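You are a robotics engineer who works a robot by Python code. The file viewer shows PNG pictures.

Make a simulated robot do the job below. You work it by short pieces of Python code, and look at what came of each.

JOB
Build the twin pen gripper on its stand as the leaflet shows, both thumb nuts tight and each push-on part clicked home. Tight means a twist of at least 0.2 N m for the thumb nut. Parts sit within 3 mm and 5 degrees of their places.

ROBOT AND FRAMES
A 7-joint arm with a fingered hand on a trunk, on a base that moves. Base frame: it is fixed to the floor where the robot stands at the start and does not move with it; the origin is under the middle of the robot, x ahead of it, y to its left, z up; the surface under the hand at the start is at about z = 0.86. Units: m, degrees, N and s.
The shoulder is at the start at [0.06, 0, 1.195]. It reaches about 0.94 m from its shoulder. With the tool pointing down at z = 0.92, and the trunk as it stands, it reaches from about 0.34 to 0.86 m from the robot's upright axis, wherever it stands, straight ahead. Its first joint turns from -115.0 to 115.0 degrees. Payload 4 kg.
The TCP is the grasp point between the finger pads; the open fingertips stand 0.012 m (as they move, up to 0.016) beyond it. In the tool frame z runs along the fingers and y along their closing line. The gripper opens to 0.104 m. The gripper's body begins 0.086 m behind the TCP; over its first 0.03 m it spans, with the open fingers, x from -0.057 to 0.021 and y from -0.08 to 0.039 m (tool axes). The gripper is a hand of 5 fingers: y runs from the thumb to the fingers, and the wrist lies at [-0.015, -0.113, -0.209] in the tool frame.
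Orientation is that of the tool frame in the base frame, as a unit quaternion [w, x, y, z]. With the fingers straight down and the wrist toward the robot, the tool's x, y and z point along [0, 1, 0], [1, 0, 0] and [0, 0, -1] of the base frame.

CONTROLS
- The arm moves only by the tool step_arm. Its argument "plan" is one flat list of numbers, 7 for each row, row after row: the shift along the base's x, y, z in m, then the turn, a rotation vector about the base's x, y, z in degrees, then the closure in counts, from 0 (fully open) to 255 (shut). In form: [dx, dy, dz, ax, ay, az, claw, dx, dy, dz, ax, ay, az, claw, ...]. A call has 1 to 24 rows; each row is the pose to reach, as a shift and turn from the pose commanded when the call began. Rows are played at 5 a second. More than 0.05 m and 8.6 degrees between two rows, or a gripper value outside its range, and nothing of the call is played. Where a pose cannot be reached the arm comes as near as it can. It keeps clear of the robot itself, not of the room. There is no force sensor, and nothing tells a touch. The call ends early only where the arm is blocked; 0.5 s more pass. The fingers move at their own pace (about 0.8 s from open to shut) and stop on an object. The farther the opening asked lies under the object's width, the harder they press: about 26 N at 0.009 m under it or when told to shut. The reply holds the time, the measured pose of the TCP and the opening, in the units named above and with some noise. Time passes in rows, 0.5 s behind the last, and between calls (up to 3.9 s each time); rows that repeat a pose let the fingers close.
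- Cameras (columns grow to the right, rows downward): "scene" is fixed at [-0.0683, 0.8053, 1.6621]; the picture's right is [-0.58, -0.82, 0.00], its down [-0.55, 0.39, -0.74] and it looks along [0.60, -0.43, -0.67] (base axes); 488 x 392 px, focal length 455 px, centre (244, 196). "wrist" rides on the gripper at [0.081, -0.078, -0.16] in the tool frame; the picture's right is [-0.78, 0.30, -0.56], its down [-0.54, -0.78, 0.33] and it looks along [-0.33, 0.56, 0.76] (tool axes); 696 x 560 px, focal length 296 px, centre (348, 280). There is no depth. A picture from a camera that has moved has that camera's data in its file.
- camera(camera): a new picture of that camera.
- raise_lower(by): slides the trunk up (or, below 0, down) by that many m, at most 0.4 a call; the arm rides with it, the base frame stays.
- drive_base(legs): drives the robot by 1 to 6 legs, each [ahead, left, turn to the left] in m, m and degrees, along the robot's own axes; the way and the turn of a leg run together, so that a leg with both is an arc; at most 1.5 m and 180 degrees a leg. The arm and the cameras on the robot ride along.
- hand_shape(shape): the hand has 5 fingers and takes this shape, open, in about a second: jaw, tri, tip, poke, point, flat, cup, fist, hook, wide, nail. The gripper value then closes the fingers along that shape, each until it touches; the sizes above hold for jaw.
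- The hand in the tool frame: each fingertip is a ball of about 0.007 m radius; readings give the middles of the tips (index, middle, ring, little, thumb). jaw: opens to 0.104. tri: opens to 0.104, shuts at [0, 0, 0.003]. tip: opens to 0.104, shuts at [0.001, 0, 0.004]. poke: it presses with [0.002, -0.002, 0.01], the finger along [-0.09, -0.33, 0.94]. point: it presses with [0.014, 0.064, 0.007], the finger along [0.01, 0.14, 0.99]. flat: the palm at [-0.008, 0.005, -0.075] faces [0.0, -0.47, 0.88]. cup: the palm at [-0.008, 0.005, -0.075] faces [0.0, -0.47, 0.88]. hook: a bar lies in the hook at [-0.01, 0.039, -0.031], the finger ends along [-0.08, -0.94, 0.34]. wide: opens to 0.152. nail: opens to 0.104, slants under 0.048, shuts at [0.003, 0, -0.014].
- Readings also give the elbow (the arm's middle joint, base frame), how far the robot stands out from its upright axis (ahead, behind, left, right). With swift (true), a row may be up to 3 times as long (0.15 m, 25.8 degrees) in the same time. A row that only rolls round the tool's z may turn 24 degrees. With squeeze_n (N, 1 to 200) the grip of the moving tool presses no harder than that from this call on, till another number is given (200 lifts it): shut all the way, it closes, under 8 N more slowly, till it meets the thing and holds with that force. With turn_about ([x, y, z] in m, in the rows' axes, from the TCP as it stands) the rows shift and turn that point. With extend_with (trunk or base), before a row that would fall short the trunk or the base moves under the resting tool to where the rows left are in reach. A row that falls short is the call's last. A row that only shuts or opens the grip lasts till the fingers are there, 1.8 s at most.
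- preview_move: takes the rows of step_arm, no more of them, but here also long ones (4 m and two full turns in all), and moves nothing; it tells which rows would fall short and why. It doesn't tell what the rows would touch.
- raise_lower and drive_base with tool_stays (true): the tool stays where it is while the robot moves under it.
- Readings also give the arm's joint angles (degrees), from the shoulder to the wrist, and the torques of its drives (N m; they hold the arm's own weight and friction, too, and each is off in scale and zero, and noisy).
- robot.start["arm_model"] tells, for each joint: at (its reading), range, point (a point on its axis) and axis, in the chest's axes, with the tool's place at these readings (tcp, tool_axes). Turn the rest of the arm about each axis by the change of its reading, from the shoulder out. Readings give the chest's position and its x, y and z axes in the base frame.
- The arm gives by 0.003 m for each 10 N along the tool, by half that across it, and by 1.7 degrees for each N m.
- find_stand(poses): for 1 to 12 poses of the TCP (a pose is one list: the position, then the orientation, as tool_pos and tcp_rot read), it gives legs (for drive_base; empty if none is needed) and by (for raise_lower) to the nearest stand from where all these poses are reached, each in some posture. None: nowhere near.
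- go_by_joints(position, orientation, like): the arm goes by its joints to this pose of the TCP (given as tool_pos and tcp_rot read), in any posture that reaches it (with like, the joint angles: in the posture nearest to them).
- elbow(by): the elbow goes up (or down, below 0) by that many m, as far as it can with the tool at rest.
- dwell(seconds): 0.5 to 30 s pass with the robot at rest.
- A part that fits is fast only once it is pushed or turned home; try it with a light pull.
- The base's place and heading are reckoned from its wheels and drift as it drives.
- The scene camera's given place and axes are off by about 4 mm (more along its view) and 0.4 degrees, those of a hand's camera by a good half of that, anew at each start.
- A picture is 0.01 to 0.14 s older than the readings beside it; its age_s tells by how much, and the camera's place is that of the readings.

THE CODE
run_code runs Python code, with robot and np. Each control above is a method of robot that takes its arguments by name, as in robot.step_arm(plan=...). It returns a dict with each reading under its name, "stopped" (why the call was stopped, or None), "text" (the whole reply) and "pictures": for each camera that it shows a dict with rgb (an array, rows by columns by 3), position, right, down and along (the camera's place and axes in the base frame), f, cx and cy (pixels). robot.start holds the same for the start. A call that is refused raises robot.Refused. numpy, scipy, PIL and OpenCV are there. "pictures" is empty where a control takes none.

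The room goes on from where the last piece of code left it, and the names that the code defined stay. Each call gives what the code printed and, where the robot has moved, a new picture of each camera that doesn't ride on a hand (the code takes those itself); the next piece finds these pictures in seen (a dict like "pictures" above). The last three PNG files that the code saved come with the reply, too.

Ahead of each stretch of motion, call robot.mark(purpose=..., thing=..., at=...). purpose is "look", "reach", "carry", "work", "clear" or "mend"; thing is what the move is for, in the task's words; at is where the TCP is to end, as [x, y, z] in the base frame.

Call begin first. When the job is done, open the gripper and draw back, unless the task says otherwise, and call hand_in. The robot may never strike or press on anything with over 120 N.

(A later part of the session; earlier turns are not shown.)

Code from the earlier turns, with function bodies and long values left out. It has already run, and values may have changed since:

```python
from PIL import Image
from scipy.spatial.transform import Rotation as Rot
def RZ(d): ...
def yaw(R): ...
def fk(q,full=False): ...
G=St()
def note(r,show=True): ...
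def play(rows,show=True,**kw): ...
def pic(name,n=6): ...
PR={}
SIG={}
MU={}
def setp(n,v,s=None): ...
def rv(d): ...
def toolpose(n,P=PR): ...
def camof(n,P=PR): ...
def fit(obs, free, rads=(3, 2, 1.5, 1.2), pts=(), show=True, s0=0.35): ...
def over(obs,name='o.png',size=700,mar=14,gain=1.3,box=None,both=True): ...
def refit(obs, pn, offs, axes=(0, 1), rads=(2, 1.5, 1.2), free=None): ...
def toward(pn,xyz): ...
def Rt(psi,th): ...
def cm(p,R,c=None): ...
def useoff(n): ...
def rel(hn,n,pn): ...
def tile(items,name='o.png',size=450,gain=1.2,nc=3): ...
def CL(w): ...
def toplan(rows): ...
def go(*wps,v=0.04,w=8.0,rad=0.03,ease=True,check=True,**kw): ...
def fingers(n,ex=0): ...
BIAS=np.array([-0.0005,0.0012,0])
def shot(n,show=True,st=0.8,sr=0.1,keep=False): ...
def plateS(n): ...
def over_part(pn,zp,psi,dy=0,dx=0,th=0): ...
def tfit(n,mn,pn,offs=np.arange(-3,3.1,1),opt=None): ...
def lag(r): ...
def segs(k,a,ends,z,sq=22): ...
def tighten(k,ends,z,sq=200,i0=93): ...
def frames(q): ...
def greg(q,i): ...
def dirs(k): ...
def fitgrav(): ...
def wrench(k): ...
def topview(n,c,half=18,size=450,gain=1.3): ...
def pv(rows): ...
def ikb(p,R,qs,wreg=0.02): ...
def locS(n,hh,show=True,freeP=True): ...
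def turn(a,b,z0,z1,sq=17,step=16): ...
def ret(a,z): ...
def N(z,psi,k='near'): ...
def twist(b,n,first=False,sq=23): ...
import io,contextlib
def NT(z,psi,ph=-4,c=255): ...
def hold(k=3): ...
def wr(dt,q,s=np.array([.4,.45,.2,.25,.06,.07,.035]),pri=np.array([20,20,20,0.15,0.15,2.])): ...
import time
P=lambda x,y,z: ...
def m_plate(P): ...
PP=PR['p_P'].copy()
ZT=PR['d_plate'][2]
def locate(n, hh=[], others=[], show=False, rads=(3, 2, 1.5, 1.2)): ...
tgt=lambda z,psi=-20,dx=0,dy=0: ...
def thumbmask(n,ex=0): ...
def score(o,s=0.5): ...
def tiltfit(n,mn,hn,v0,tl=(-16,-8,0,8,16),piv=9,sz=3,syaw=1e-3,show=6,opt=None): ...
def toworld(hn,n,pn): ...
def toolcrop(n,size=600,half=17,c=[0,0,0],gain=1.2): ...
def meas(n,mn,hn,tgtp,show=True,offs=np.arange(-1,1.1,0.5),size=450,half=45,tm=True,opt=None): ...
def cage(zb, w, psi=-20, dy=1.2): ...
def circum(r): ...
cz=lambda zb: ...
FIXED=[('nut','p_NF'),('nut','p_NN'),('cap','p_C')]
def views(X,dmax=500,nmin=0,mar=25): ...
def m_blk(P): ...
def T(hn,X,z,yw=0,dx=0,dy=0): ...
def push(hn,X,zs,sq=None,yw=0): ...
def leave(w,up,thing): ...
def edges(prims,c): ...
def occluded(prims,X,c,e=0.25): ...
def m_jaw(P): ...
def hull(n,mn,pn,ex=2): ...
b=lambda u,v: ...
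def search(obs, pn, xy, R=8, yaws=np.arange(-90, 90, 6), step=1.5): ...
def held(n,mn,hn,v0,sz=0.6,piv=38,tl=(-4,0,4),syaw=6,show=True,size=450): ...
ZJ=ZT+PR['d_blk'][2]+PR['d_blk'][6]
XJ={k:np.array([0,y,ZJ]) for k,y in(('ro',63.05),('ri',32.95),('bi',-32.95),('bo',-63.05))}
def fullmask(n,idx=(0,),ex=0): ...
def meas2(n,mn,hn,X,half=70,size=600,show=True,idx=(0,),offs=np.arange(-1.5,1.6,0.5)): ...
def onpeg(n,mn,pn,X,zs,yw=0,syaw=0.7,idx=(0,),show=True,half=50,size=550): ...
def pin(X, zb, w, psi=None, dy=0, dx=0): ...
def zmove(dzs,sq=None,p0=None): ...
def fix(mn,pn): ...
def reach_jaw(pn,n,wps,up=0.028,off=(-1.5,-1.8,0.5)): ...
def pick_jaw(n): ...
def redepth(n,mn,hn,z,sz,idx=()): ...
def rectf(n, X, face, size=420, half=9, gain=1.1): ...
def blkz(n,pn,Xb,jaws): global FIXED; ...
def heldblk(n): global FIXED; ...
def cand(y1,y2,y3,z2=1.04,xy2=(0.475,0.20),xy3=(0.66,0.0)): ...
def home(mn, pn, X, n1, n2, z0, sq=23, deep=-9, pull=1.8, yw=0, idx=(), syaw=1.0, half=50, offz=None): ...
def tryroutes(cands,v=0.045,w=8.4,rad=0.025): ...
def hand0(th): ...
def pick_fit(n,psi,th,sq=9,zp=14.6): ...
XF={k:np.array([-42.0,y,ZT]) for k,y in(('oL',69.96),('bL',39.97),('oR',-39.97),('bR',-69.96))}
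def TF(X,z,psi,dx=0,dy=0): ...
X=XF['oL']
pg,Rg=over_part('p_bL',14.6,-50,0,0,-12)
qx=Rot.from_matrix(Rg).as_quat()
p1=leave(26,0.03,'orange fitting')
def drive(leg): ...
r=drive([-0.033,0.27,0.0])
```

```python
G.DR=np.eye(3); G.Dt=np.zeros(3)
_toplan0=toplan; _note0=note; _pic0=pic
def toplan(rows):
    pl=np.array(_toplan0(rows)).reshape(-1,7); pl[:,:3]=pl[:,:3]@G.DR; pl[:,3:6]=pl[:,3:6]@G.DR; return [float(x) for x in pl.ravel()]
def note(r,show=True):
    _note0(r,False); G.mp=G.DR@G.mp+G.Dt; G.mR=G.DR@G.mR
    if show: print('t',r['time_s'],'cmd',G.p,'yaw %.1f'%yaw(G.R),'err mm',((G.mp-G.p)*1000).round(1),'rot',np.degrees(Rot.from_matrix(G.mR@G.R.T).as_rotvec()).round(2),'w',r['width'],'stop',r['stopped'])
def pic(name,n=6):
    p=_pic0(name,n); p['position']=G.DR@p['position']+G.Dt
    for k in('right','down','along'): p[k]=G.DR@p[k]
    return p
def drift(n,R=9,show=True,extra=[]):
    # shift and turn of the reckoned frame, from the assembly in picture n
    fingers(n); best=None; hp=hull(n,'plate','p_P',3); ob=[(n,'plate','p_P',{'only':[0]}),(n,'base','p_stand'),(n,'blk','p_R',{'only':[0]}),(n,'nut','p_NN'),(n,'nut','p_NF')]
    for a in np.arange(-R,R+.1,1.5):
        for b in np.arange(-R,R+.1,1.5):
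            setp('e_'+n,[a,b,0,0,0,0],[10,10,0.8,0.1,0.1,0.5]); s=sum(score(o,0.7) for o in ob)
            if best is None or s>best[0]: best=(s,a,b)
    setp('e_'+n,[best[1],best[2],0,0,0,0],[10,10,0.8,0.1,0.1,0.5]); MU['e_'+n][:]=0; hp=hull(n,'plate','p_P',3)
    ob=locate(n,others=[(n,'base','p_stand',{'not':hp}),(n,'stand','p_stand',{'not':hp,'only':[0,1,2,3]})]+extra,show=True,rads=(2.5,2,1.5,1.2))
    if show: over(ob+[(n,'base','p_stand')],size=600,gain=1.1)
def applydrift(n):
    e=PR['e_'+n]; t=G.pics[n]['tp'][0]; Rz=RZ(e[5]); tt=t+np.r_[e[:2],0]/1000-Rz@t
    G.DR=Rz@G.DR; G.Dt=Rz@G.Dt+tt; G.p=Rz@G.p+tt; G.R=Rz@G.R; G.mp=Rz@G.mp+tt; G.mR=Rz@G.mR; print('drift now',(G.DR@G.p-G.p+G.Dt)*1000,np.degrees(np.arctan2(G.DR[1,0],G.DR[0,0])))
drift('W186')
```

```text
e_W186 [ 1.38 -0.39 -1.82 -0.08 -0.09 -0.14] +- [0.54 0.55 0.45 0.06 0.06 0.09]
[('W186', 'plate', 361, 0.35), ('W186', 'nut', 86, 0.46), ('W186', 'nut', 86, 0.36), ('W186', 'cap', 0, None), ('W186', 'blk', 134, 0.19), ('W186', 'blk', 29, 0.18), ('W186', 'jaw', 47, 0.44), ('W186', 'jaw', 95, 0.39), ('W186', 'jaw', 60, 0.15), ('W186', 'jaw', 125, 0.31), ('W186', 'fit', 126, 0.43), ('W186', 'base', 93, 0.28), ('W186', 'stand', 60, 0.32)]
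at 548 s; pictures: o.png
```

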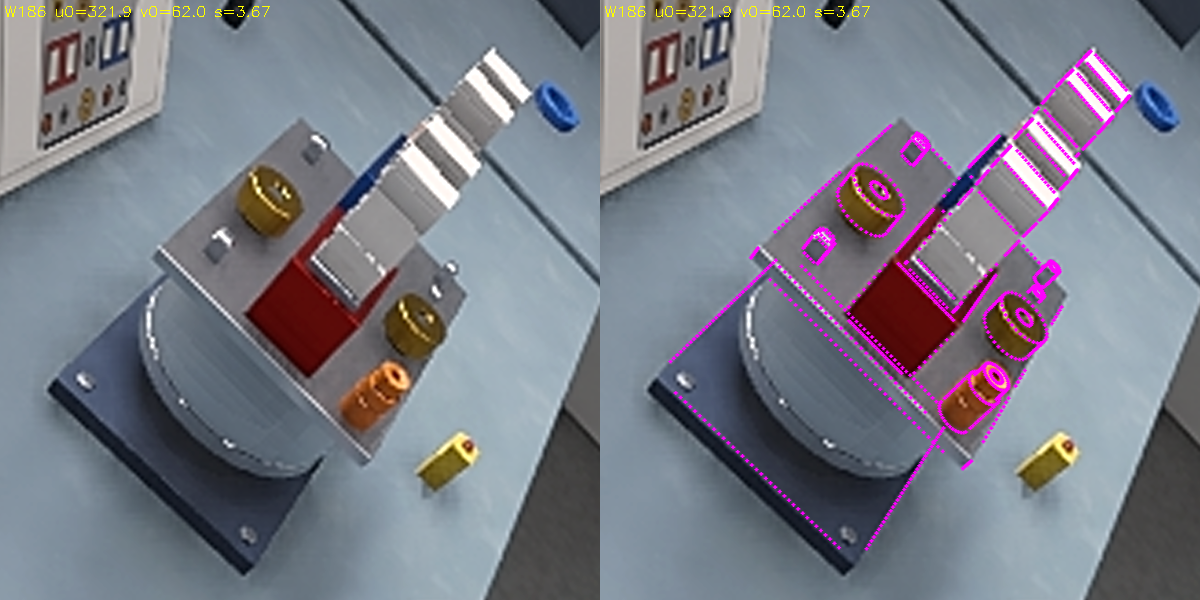

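```python
G.p=G.p+np.array([2.6,-3.2,0])/1000; G.off=np.array([-1.0,-0.3,-0.3])/1000; G.offR=np.eye(3)
r=tryroutes([[([0.66,0.735,0.975],Rt(-54,-11),CL(29)),cm(pg+[-0.012,0,0.05],Rg,CL(29)),cm(pg+[-0.002,0,0.026],Rg,CL(29))]],v=0.045,rad=0.04)
print(r['joint angles'],r['fingertips'][0],r['fingertips'][4])
shot('W187'); o=tfit('W187','fit','p_bL',offs=np.arange(-7,7.1,1)); over([o],size=400,gain=2.5)
Image.fromarray(np.clip(G.pics['W187']['rgb']*1.4,0,255).astype(np.uint8)).resize((1044,840),Image.BICUBIC).save('b.png')
```

```text
t 551.4 cmd [0.759  0.7279 0.904 ] yaw -50.0 err mm [ 0.9 -1.3 -0.6] rot [-0.16  0.59 -0.26] w 0.0302 stop None
[-23.5, 78.3, 14.2, 39.6, -59.4, 56.3, 110.4] [0.0003, 0.0213, 0.0036] [-0.0003, -0.021, 0.0023]
W187 tcp [758.47 727.55 903.88] off [-0.51 -0.34 -0.13] [-0.06  0.72 -0.24]
p_t [759.09 726.77   0.  ] +- [0.1  0.12 0.  ]
[('W187', 'fit', 103, 0.19)]
at 551 s; pictures: scene, o.png, b.png
```

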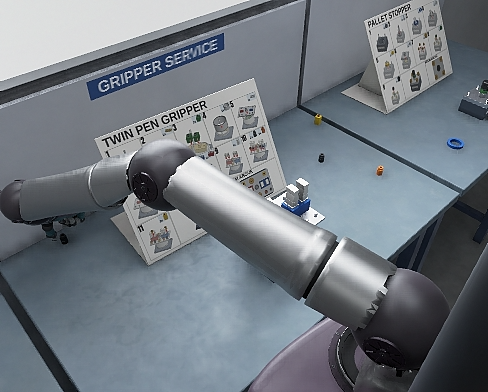

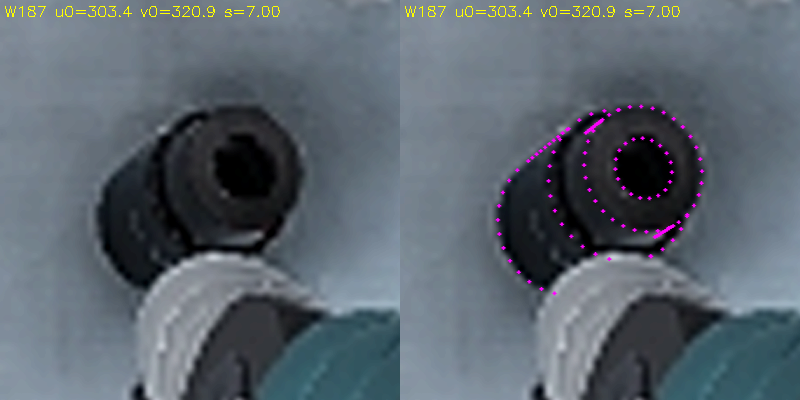

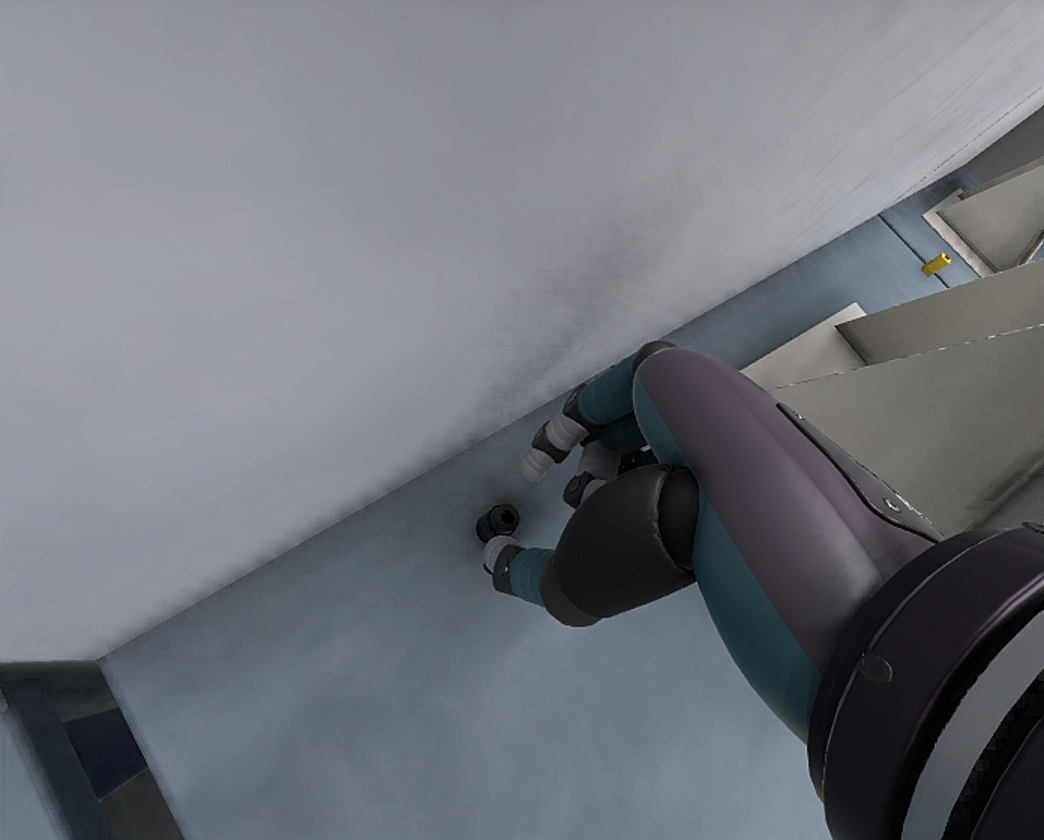

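```python
def band(n,zp=14.6):
    # where the band's middle is in the tool frame; the height from both the camera's and the tool's reading
    t,R=toolpose(n); cam=camof(n)[0]; X_=toward('p_t',[0,0,zp]); dz=((G.mp+BIAS)[2]*1000-t[2])/2   # the hand is dz higher than this picture says
    X_=X_+(X_-cam)/(cam-X_)[2]*dz; return R.T@(X_-t)
def pick_fit(n,psi,th,sq=9,zp=14.6):
    pg,Rg=over_part('p_t',zp,psi,0,0,th)
    r=go(cm(pg,Rg,CL(25)),v=0.012,w=6); shot(n+'a',show=False); o=tfit(n+'a','fit','p_t',offs=np.arange(-2,2.1,1))
    c=band(n+'a',zp); F=np.array(r['fingertips'])*1000; m=np.array([0.3,-0.8,3.4]); dv=np.clip(c-m,-2.5,2.5); print('band in the tool frame',c.round(2),F[0],F[4])
    p1=G.p+G.R@dv/1000; rows=([(p1,G.R,G.claw)] if np.linalg.norm(dv)>0.7 else [])+[(p1,G.R,255)]
    r=play(rows,squeeze_n=sq); print(r['fingertips'][0],r['fingertips'][4],wrench(-1)[0][:3].round(1))
    tx,ty=hand0(th); Rl=rv([tx,ty,0]); c0=np.array([-0.9,0,-3.4])-Rl@[0,0,zp]
    shot(n,keep=True,show=False); fullmask(n,()); setp('h_f',[*c0,0,tx,ty],[4,4,0.4,1e-3,3,3]); o=(n,'fit','h_f'); refit([o],'h_f',np.arange(-3,3.1,0.75),rads=(2,1.5,1.2,1))
    v=PR['h_f']; print('at the pinch',(v[:3]+rv([v[4],v[5],0])@[0,0,zp]).round(2),'score %.0f'%score(o)); SIG['h_f'][:]=[2,2,0.3,1e-3,3,3]; over([o],size=400,gain=1.8); return o
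print(hand0(-12),BIAS)
o=pick_fit('W188',-50,-12)
```

```text
(np.float64(-12.000000000000002), np.float64(0.0)) [-0.0005  0.0012  0.    ]
t 552.8 cmd [0.759  0.7266 0.8778] yaw -49.8 err mm [ 0.2 -0.7 -0.4] rot [-0.2   0.8  -0.65] w 0.0249 stop None
p_t [759.43 727.34   0.  ] +- [0.1  0.15 0.  ]
[('W188a', 'fit', 115, 0.29)]
band in the tool frame [0.78 0.84 3.07] [ 0.5 20.2  4.7] [  0.8 -20.8   3. ]
t 554.7 cmd [0.7604 0.7256 0.8783] yaw -49.8 err mm [-2.1 -1.8 -0.8] rot [-0.2   0.8  -0.65] w 0.0141 stop None
[0.0008, 0.0128, 0.0039] [-0.0001, -0.0129, 0.0026] [-0.6  0.4  0.3]
h_f [  0.38  -2.11 -17.67   0.   -11.83   0.17] +- [0.46 0.3  0.39 0.   0.82 1.24]
[('W188', 'fit', 96, 0.38)]
at the pinch [ 0.42  0.89 -3.38] score 41
at 555 s; pictures: scene, o.png
```

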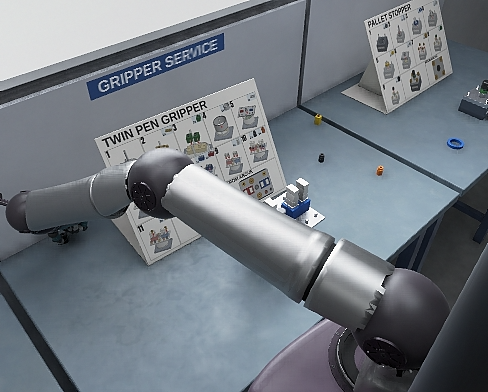

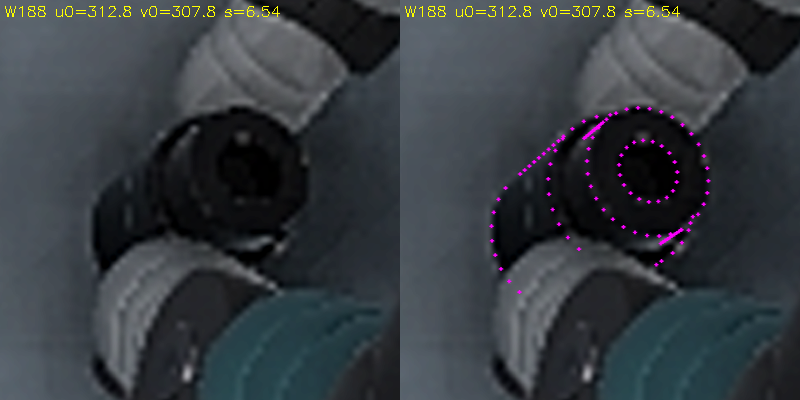

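```python
G.off=np.array([0.3,0.0,0.0])/1000; G.offR=np.eye(3); X=XF['bL']; PS=-107; e=TF(X,16,PS)
robot.mark(purpose='carry',thing='black fitting',at=[float(v) for v in TF(X,0,PS)[0]])
Rm=lambda y:Rt(y,-12)
r=tryroutes([[(G.p+[-0.012,0,0.05],Rm(-50),255),([0.56,0.70,1.0],Rm(y0),255),TF(X,60,y,-18,110),TF(X,38,PS,-2,3),e] for y0,y in((-62,-92),(-55,-80),(-75,-105))],v=0.045,rad=0.04)
print(r['fingertips'][0],r['fingertips'][4],r['joint angles'])
n='W189'; shot(n,keep=True); fullmask(n,()); MU['h_f']=PR['h_f'].copy(); o=(n,'fit','h_f'); refit([o],'h_f',np.arange(-2,2.1,0.5),rads=(2,1.5,1.2,1))
drift(n,R=6); rel('h_f',n,'p_P')
```

```text
t 558.8 cmd [0.4036 0.3678 0.9878] yaw -107.0 err mm [-0.2 -0.7 -0.2] rot [ 0.75  0.32 -0.38] w 0.0131 stop None
[0.0018, 0.0112, 0.0024] [0.001, -0.0107, 0.0024] [-8.4, 27.6, -5.0, 126.1, -54.0, 45.8, 160.3]
W189 tcp [402.63 368.17 989.59] off [-1.    0.32  1.79] [ 0.77  0.24 -0.42]
h_f [ -0.55  -2.31 -17.67   0.   -12.72   0.92] +- [0.4  0.25 0.29 0.   0.58 1.03]
[('W189', 'fit', 93, 0.25)]
e_W189 [-0.02  1.66 -2.64 -0.19  0.02 -0.08] +- [0.03 0.04 0.08 0.03 0.04 0.02]
[('W189', 'plate', 422, 0.28), ('W189', 'nut', 83, 0.49), ('W189', 'nut', 59, 0.49), ('W189', 'cap', 57, 0.45), ('W189', 'blk', 203, 0.32), ('W189', 'blk', 139, 0.29), ('W189', 'jaw', 84, 0.4), ('W189', 'jaw', 160, 0.33), ('W189', 'jaw', 124, 0.32), ('W189', 'jaw', 162, 0.32), ('W189', 'fit', 113, 0.37), ('W189', 'base', 0, None), ('W189', 'stand', 0, None)]
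in p_P [-42.92  43.2   21.68] yaw -114.7 tilt [1.6 0.7]
at 559 s; pictures: scene, o.png
```

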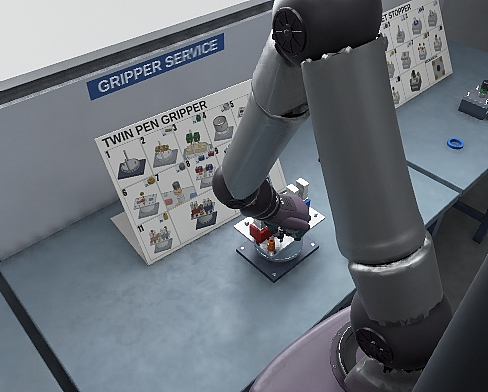

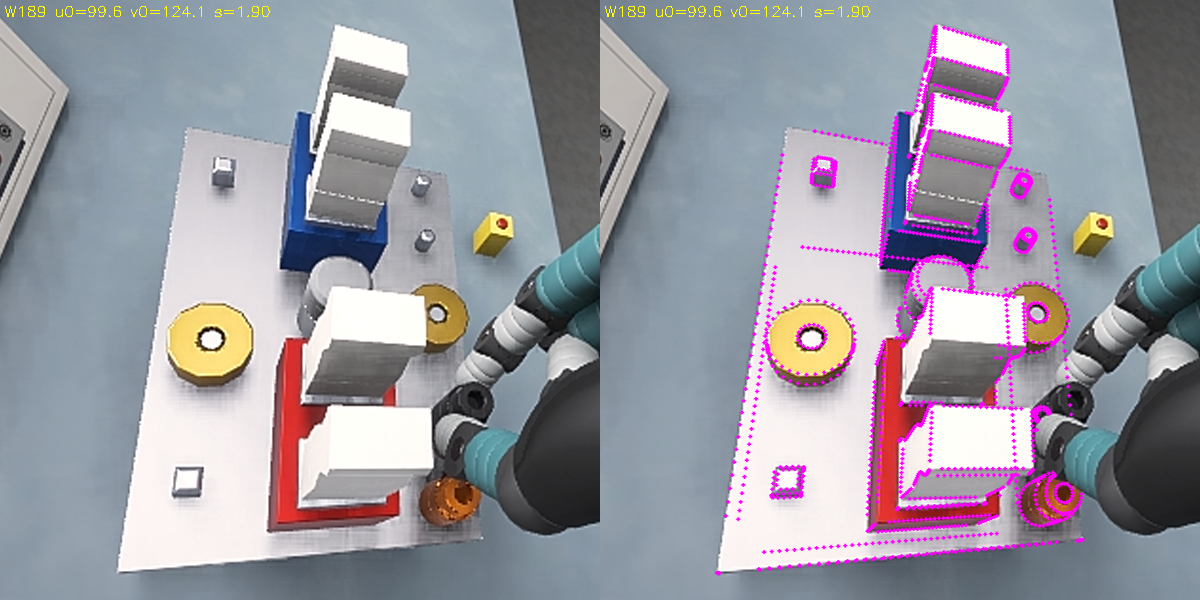

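```python
def joint(items,free,rads=(2,1.5,1.2),show=True):
    # items: (picture, extra hulls, names not yet in place)
    global FIXED; F0=FIXED; obs=[]
    for n,hh,skip in items:
        FIXED=[f for f in F0 if f[1] not in skip]; fingers(n); obs+=locate(n,hh,rads=(2,1.5))
    FIXED=F0; fit(obs,['e_'+i[0] for i in items]+free,rads=rads,show=False)
    for pn in free:
        if pn.startswith('p_'):
            with contextlib.redirect_stdout(io.StringIO()): d=rel(pn,None,'p_P')
            if show: print(pn,d.round(2),(PR[pn][3:]-[PP[3],0,0]).round(1))
    return obs
for pn in('p_R','p_B','p_ri','p_ro','p_bi','p_bo'): SIG[pn][:]=[.5,.5,.5,1.5,.7,.7]
SIG['p_FoL'][:]=[.4,.4,.8,1e-3,1,1]; SIG['p_C'][:]=[.3,.3,.3,1e-3,.5,.5]
setp('p_u',[*P(-42,70,ZT+7),0,0,0]); h181=hull('W181','fit','p_u',8); setp('p_u',[*P(0,63,ZJ+15),PP[3],0,0]); h174=hull('W174','jaw','p_u',6); setp('p_u',[*P(0,-63,ZJ+15),PP[3],0,0]); h167=hull('W167','jaw','p_u',6)
items=[('W189',hull('W189','fit','h_f',4),[]),('W186',[],[]),('W185',[],[]),('W181',h181,['p_FoL']),('W177',[],['p_FoL']),('W174',h174,['p_FoL','p_ro']),('W170',[],['p_FoL','p_ro']),('W167',h167,['p_FoL','p_ro','p_bo']),('W164',[],['p_FoL','p_ro','p_bo'])]
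t0=time.time(); obs=joint(items,['p_R','p_B','p_ri','p_ro','p_bi','p_bo','p_FoL','p_C']); print(time.time()-t0,[(i[0],PR['e_'+i[0]].round(2)) for i in items])
print(rel('h_f','W189','p_P')-X); over([o for o in obs if o[0]=='W189'],size=800,gain=1.0,both=False)
```

```text
p_R [-0.12 48.05  6.88] [0.  0.2 0.2]
p_B [  0.03 -48.1    6.71] [-1.1  0.1 -0.2]
p_ri [-0.27 32.78 41.97] [-1.9 -0.2  0.5]
p_ro [-0.1  63.05 40.7 ] [-1.   0.2 -0.1]
p_bi [  0.36 -33.09  40.98] [-2.6 -0.2  0. ]
p_bo [ -0.43 -63.5   40.95] [-0.5 -0.9  0.1]
p_FoL [-41.95  69.95   6.73] [0.  0.1 0.1]
p_C [ 0.01 -0.11 24.55] [-7.3 -0.3 -0.2]
21.829700708389282 [('W189', array([ 0.01,  1.61, -1.77,  0.01,  0.06, -0.06])), ('W186', array([ 1.01,  2.89,  0.  , -0.09,  0.01, -0.13])), ('W185', array([-0.33,  0.27, -0.15,  0.04,  0.07, -0.02])), ('W181', array([ 0.93, -0.07,  0.33, -0.02, -0.03, -0.  ])), ('W177', array([ 0.65,  0.07,  0.3 ,  0.15, -0.01, -0.05])), ('W174', array([ 0.53,  1.58, -1.19, -0.  , -0.02,  0.04])), ('W170', array([ 0.28, -0.62,  0.05, -0.09,  0.02, -0.01])), ('W167', array([ 0.67, -0.29,  0.32, -0.  , -0.04, -0.01])), ('W164', array([-0.11,  0.49,  0.3 ,  0.03, -0.01,  0.04]))]
in p_P [-42.9   43.22  22.56] yaw -114.7 tilt [1.9 0.7]
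[-0.8975  3.2516 15.9732]
at 559 s; pictures: o.png
```

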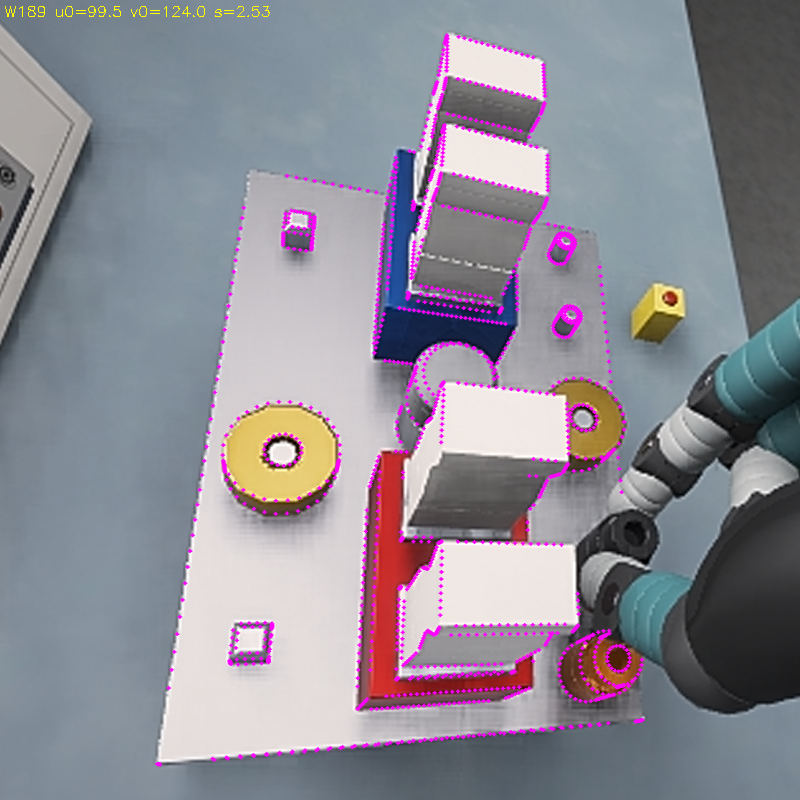

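```python
tile([('W189',P(0,41,ZJ+3),17),('W189',P(0,71,ZJ+3),17),('W189',P(0,-25,ZJ+3),17),('W170',P(-12,33,ZJ+3),17),('W170',P(-12,-33,ZJ+3),17),('W164',P(-12,33,ZJ+3),17),('W186',P(0,63,ZJ+25),45),('W178',P(0,0,ZJ+20),70),('W172',P(0,40,ZJ+20),60)],size=450,gain=1.0,name='a.png')
for n in('W150','W152','W155','W157','W159','W160','W164','W167','W170','W174','W177','W181','W185','W186','W189'):
    out=[]
    for k in('ri','bi','ro','bo'):
        if int(n[1:])<{'ri':150,'bi':160,'bo':170,'ro':177}[k]: continue
        X_=XJ[k]; v=PR['p_'+k]; setp('p_t',[v[0],v[1],P(*X_)[2]+0.8,v[3],0,0],[0.15,0.15,3,0.5,0.25,0.25]); hs=[]
        cam=camof(n)[0]
        for k2 in('ri','bi','ro','bo'):
            if k2!=k and int(n[1:])>={'ri':150,'bi':155,'bo':167,'ro':174}[k2] and np.linalg.norm(P(*XJ[k2])[:2]-cam[:2])<np.linalg.norm(P(*X_)[:2]-cam[:2]): hs+=hull(n,'jaw','p_'+k2,3)
        fingers(n); o=(n,'jaw','p_t',{'not':hs})
        try:
            with contextlib.redirect_stdout(io.StringIO()): sd=refit([o],'p_t',np.arange(-2,2.6,0.5),axes=(2,))
            out.append('%s %.2f+-%.2f (%d)'%(k,PR['p_t'][2]-P(*X_)[2],sd['p_t'][2],score(o)))
        except Exception as e: out.append(k+' -')
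    print(n,out)
```

```text
W150 ['ri 0.28+-0.31 (108)']
W152 ['ri 0.23+-0.31 (87)']
W155 ['ri 2.76+-0.56 (92)']
W157 ['ri 3.69+-0.50 (109)']
W159 ['ri 3.57+-0.48 (111)']
W160 ['ri 2.73+-0.26 (117)', 'bi 1.91+-0.28 (75)']
W164 ['ri 2.65+-0.26 (114)', 'bi 1.05+-0.30 (75)']
W167 ['ri 3.52+-0.53 (109)', 'bi 0.73+-0.43 (118)']
W170 ['ri 2.83+-0.39 (119)', 'bi 0.98+-0.37 (127)', 'bo 0.09+-0.35 (66)']
W174 ['ri 1.98+-0.45 (20)', 'bi 0.80+-3.00 (0)', 'bo 0.77+-0.26 (45)']
W177 ['ri 0.57+-1.62 (5)', 'bi 1.55+-0.59 (3)', 'ro 0.50+-0.31 (80)', 'bo 0.87+-0.30 (48)']
W181 ['ri 2.05+-0.22 (94)', 'bi 1.15+-0.16 (113)', 'ro 1.00+-0.25 (110)', 'bo 0.82+-0.17 (84)']
W185 ['ri 2.01+-0.18 (102)', 'bi 1.17+-0.14 (110)', 'ro 1.05+-0.21 (108)', 'bo 0.88+-0.15 (84)']
W186 ['ri 2.14+-0.23 (32)', 'bi 1.36+-0.21 (44)', 'ro 0.85+-0.18 (68)', 'bo 1.09+-0.27 (26)']
W189 ['ri 1.56+-0.34 (111)', 'bi 1.05+-0.23 (112)', 'ro 0.96+-0.41 (106)', 'bo 0.66+-0.20 (99)']
at 559 s; pictures: a.png
```

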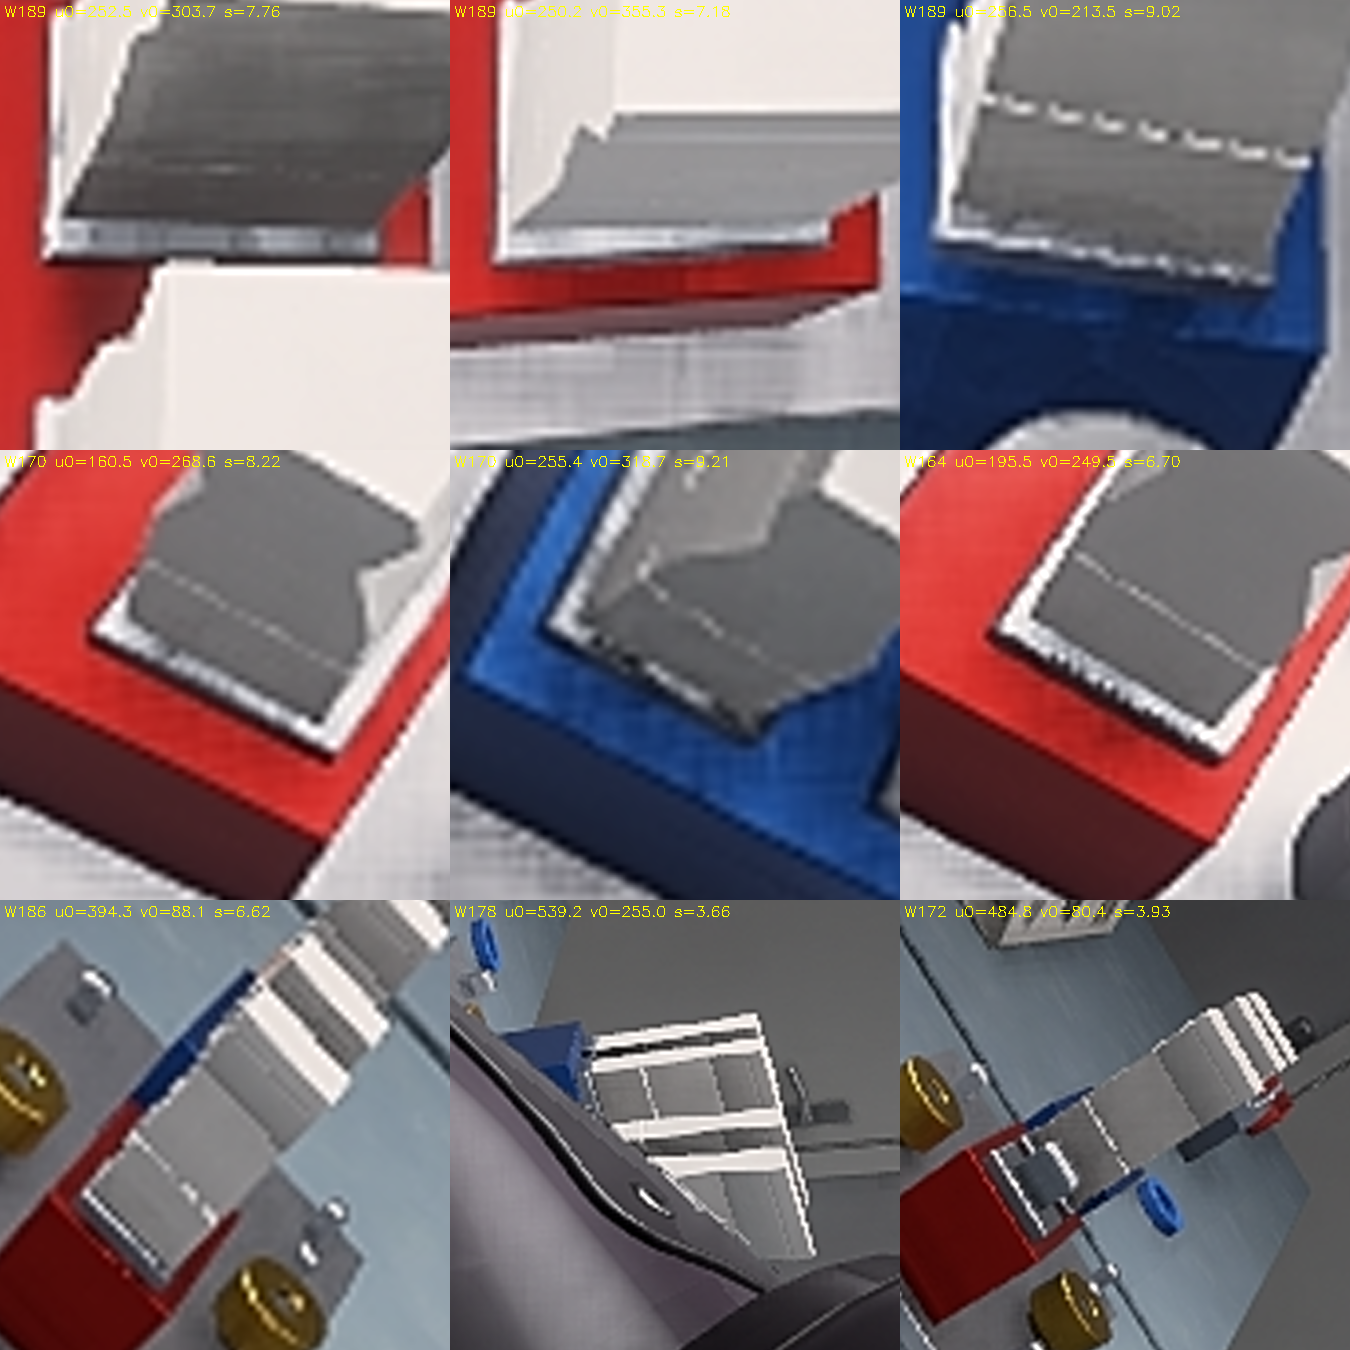

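```python
useoff('W189'); dv=np.array([0.3,2.0,0])/1000; G.Dt=G.Dt+dv; G.p=G.p+dv; G.mp=G.mp+dv; G.off=G.off-dv; print(G.off*1000)
robot.mark(purpose='work',thing='black fitting',at=[float(v) for v in TF(X,0,PS)[0]])
r=play([TF(X,z,PS) for z in(14.5,12.5)]); print(r['fingertips'][0],r['fingertips'][4],r['joint angles'])
d=meas2('W190','fit','h_f',X,idx=(),half=40,size=500)
```

```text
off [-0.99  1.93  0.02] [ 0.79  0.3  -0.49]
[-1.2935 -0.0697  0.0209]
t 559.6 cmd [0.4049 0.3673 0.9843] yaw -106.6 err mm [ 0.2 -1.9  0.2] rot [ 0.5   0.62 -0.31] w 0.0131 stop None
[0.0018, 0.0112, 0.0024] [0.001, -0.0107, 0.0024] [-10.0, 28.8, -6.0, 126.5, -56.9, 45.7, 163.7]
h_f [ -0.62  -2.34 -17.66   0.   -12.86   1.15] score 58
off [-1.04 -0.56  0.22] [ 0.64  0.54 -0.3 ]
in p_P [-41.89  39.49  19.28] yaw -114.1 tilt [0.1 0.3]
from the seat [ 0.11 -0.48 12.69] F [ 1.   0.4 -0. ]
at 560 s; pictures: scene, o.png
```

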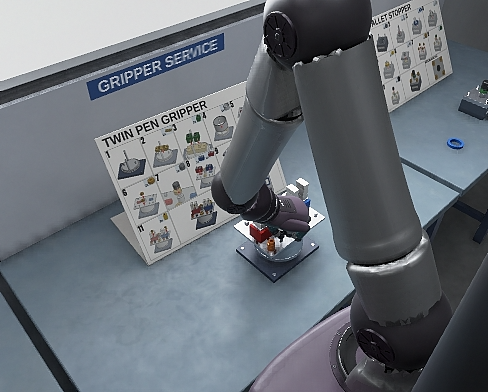

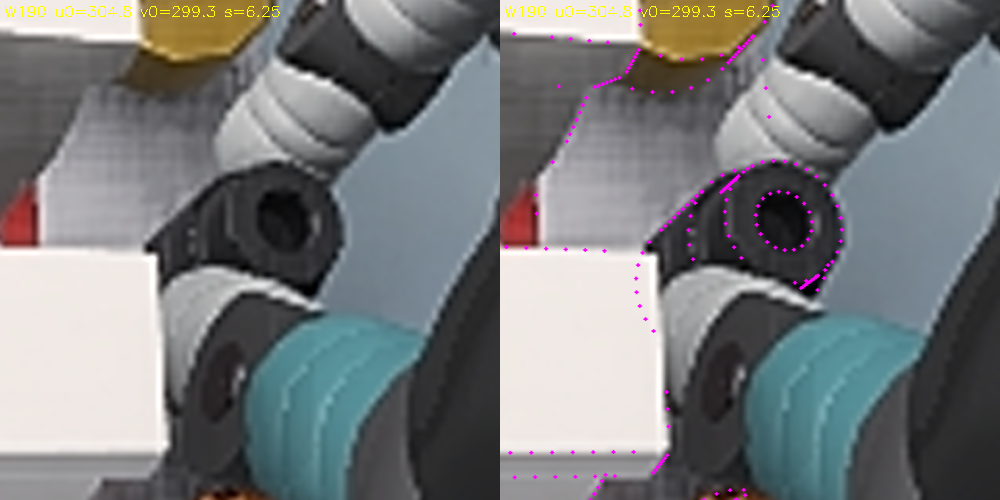

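```python
import inspect
print(X,PS,PR['h_f'],G.off,G.p,G.Dt,XF,XJ,G.claw,PP)
Image.fromarray(G.pics['W190']['rgb']).resize((1392,1120),Image.BICUBIC).save('w.png')
```

```text
[-42.     39.97    6.585] -107 [ -0.6167  -2.3433 -17.6588   0.     -12.8557   1.1479] [-0.001  -0.0006  0.0002] [0.4049 0.3673 0.9843] [0.0003 0.002  0.    ] {'oL': array([-42.   ,  69.96 ,   6.585]), 'bL': array([-42.   ,  39.97 ,   6.585]), 'oR': array([-42.   , -39.97 ,   6.585]), 'bR': array([-42.   , -69.96 ,   6.585])} {'ro': array([ 0.    , 63.05  , 39.7907]), 'ri': array([ 0.    , 32.95  , 39.7907]), 'bi': array([  0.    , -32.95  ,  39.7907]), 'bo': array([ -0.29  , -63.05  ,  39.7907])} 255 [452.0235 332.6528 947.5035   7.2703   0.0156  -0.0184]
at 560 s; pictures: w.png
```

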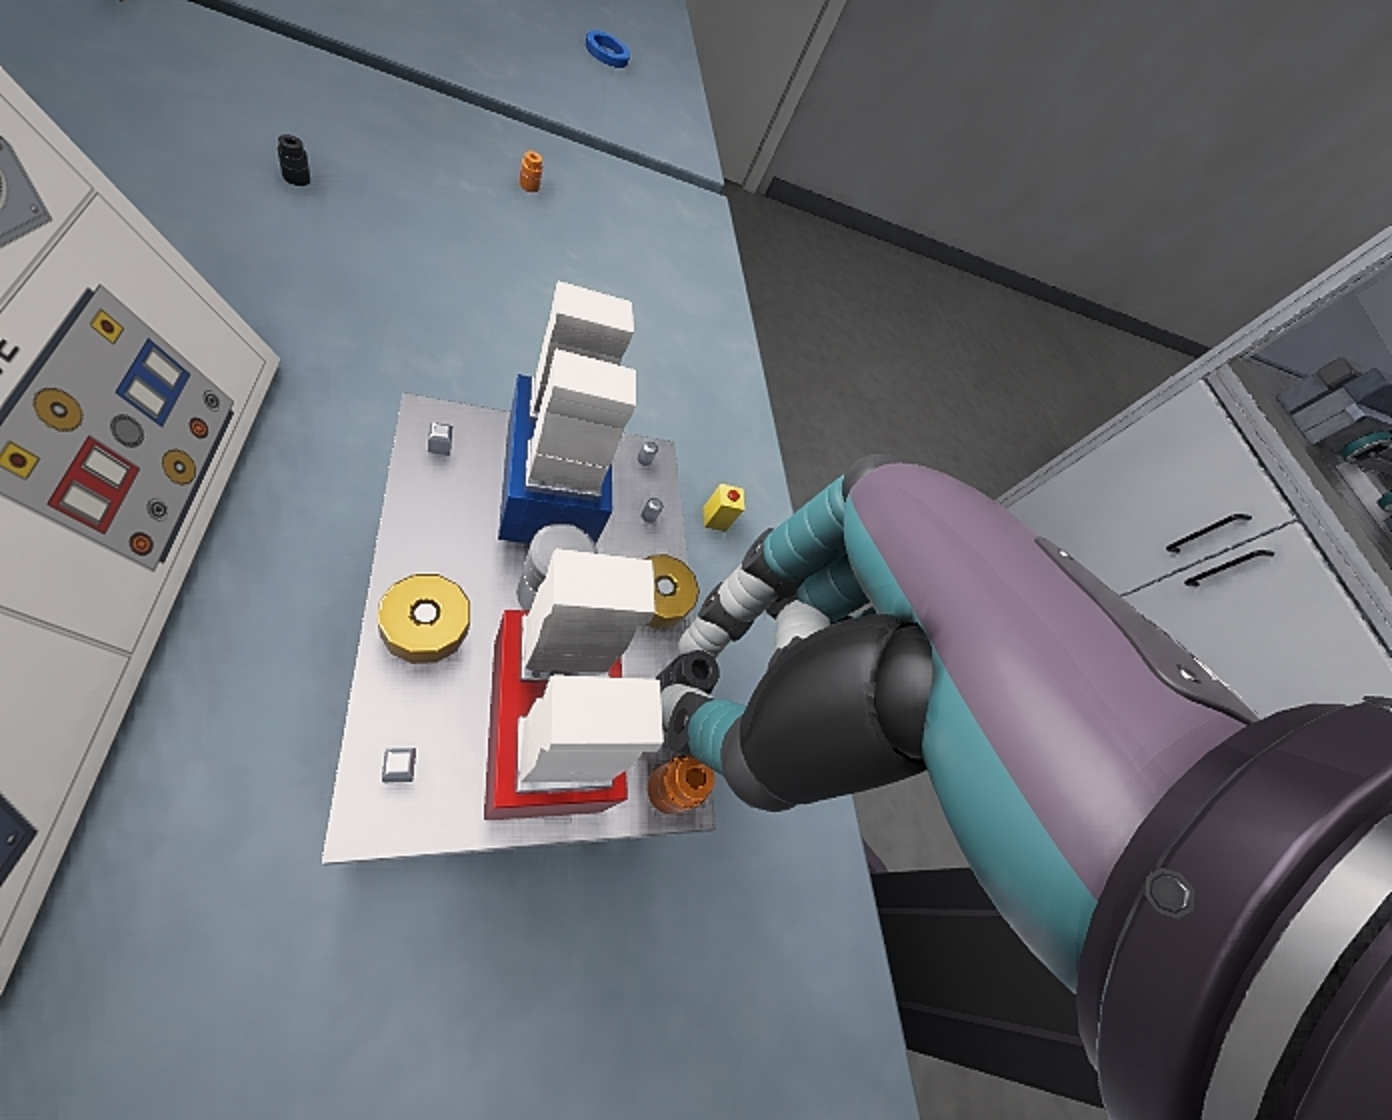

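```python
robot.mark(purpose='carry',thing='black fitting',at=[float(v) for v in TF(X,5,PS)[0]])
r=play([TF(X,z,PS) for z in (11,9,7,5)])
d=meas2('W191','fit','h_f',X,idx=())
print(r['fingertips'][0],r['fingertips'][4],r['joint angles'])
```

```text
t 560.7 cmd [0.4047 0.3678 0.9766] yaw -106.8 err mm [ 0.4 -1.   1.9] rot [ 0.12  0.4  -0.6 ] w 0.0129 stop None
h_f [ -0.35  -2.52 -17.63   0.   -16.21   0.91] score 52
off [ 0.11 -0.73  1.81] [ 0.31  0.35 -0.58]
in p_P [-41.11  39.37  13.18] yaw -114.6 tilt [0.8 3. ]
from the seat [ 0.89 -0.6   6.59] F [-1.  -0.2 -5.7]
[0.0018, 0.0112, 0.0024] [0.0022, -0.0117, 0.0023] [-10.8, 30.3, -6.5, 126.3, -57.7, 45.2, 166.1]
at 561 s; pictures: scene, o.png
```

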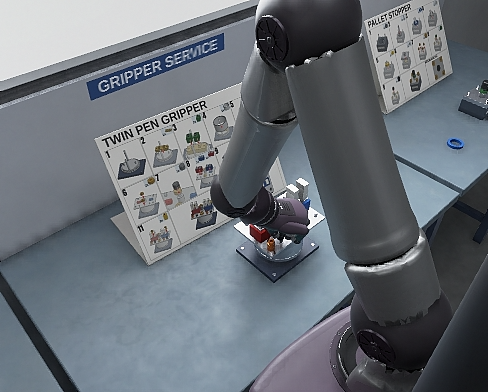

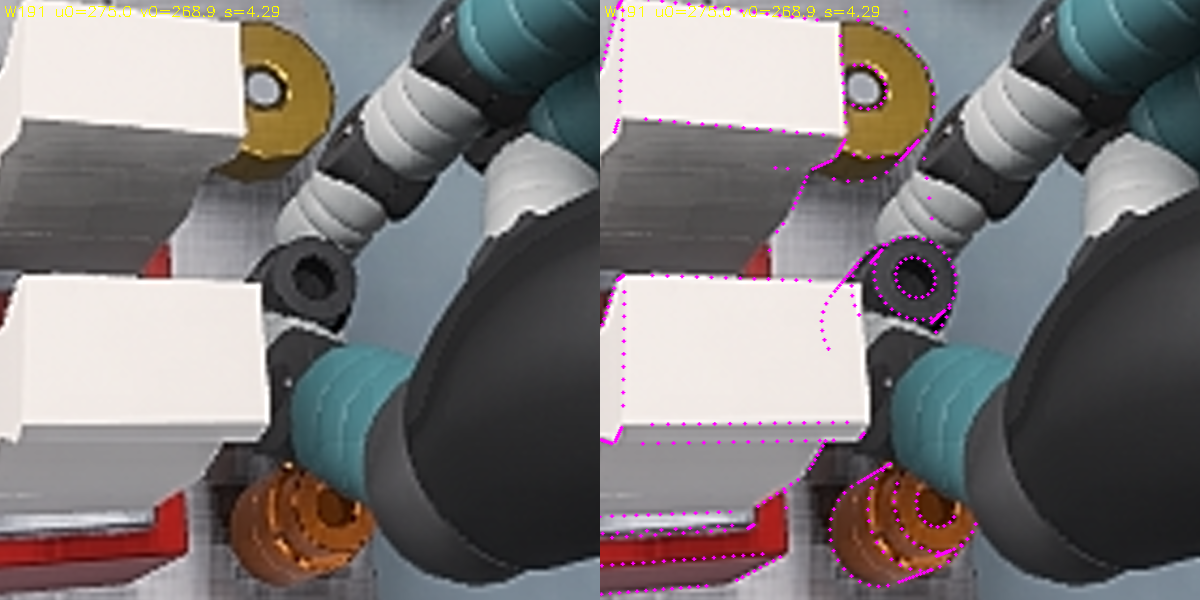

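```python
robot.mark(purpose='work',thing='black fitting',at=[float(v) for v in G.p+[0,0,0.002]])
r=play([(G.p+[0,0,0.0018],G.R,CL(19.5))]*1+[(G.p+[0,0,0.0025],G.R,CL(19.5))])
print(r['fingertips'][0],r['fingertips'][4],wrench(-1)[0][:3].round(1))
shot('W192',keep=True,show=False); d=onpeg('W192','fit','p_FbL',X,(-1,7),syaw=1e-3,idx=(),half=60)
```

```text
t 561.7 cmd [0.4047 0.3678 0.9791] yaw -106.8 err mm [ 1.3 -0.6  1. ] rot [ 0.14  0.51 -0.61] w 0.0187 stop None
[0.0002, 0.0154, 0.0035] [0.0011, -0.0147, 0.0029] [0.1 0.9 1.2]
W192 on peg [-0.04  0.09  1.82] yaw,tilt [ 0.  -0.2  0.1] score 49 | tcp over the seat 24.51 off [-0.8  0.1 -0.5]
at 562 s; pictures: scene, o.png
```

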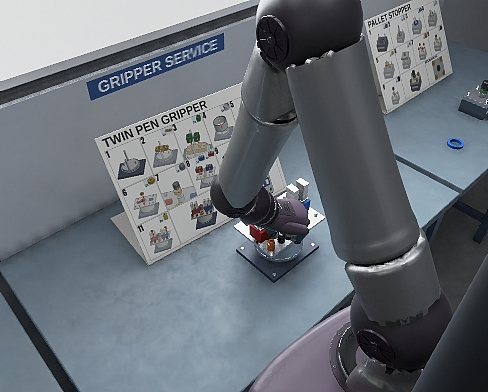

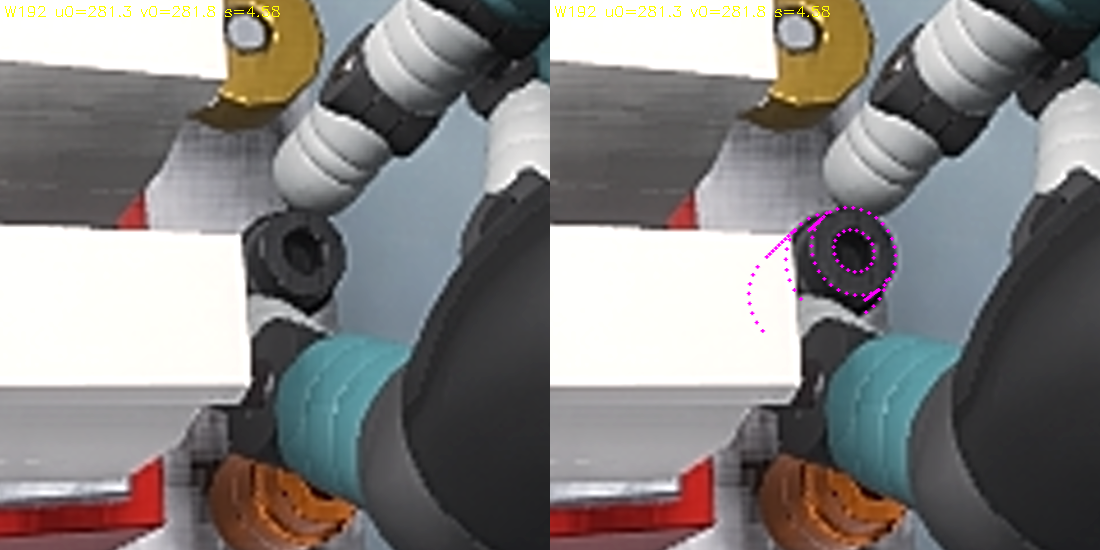

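```python
t,R=toolpose('W192'); c=R.T@(P(X[0],X[1],X[2]+23.2)-t); print('collar in tool',c.round(2))
dv=c-np.array([0.9,0.2,3.0]); print((R@dv).round(2))
dv=np.clip(dv,-2.5,2.5); p1=G.p+R@dv/1000
robot.mark(purpose='work',thing='black fitting',at=[float(v) for v in p1])
r=play([(p1,G.R,G.claw),(p1,G.R,255)],squeeze_n=14)
print(r['fingertips'][0],r['fingertips'][4],wrench(-1)[0][:3].round(1))
shot('W193',keep=True,show=False); d=onpeg('W193','fit','p_FbL',X,(-1,5),syaw=1e-3,idx=(),half=60)
```

```text
collar in tool [1.29 0.38 1.65]
[ 0.03 -0.16  1.41]
t 563.4 cmd [0.4047 0.3676 0.9805] yaw -106.8 err mm [-0.2 -1.9  0.3] rot [ 0.14  0.51 -0.61] w 0.0082 stop None
[0.0005, 0.0096, 0.0047] [-0.0008, -0.0108, 0.0034] [0.  0.5 0.5]
W193 on peg [ 0.1  -0.1   1.45] yaw,tilt [0.  0.1 0.2] score 35 | tcp over the seat 25.83 off [-0.9 -0.2 -0.6]
at 563 s; pictures: scene, o.png
```

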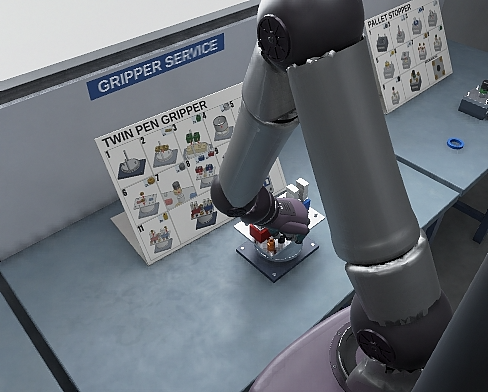

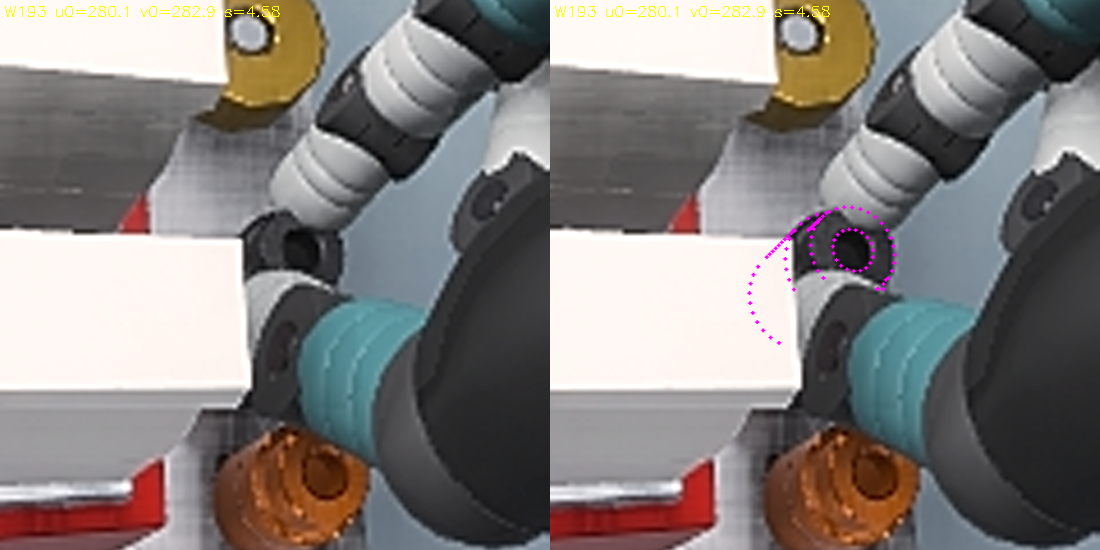

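```python
robot.mark(purpose='work',thing='black fitting',at=[float(v) for v in G.p-[0,0,0.0015]])
ok=home('fit','p_FbL',X,'W194','W195',1.45,sq=17,deep=-6.5,pull=2.6,syaw=1e-3,offz=-0.0006); print(ok)
```

```text
t 564.3 cmd [0.4047 0.3676 0.9726] yaw -106.8 err mm [0.3 0.5 6.2] rot [ 0.2   0.27 -0.48] w 0.0074 stop None
[0.0006, 0.0118, 0.0039] [-0.0019, -0.0103, 0.0023] F [ -0.9  -0.9 -15.2]
W194 on peg [ 0.03 -0.    0.39] yaw,tilt [0.  0.  0.2] score 33 | tcp over the seat 23.71 off [-0.4  0.3  5.2]
pull to 1.93
t 565.3 cmd [0.4047 0.3676 0.981 ] yaw -106.8 err mm [-0.  -1.6 -0.6] rot [ 0.37  0.6  -0.47] w 0.0063 stop None
[0.0007, 0.0096, 0.0044] [-0.0015, -0.011, 0.0035] F [-0.1 -1.4  5.1]
W195 on peg [ 0.07 -0.08  0.21] yaw,tilt [0.  0.2 0.3] score 39 | tcp over the seat 25.60 off [-0.8 -0.5 -1.3]
True
at 565 s; pictures: scene, o.png
```

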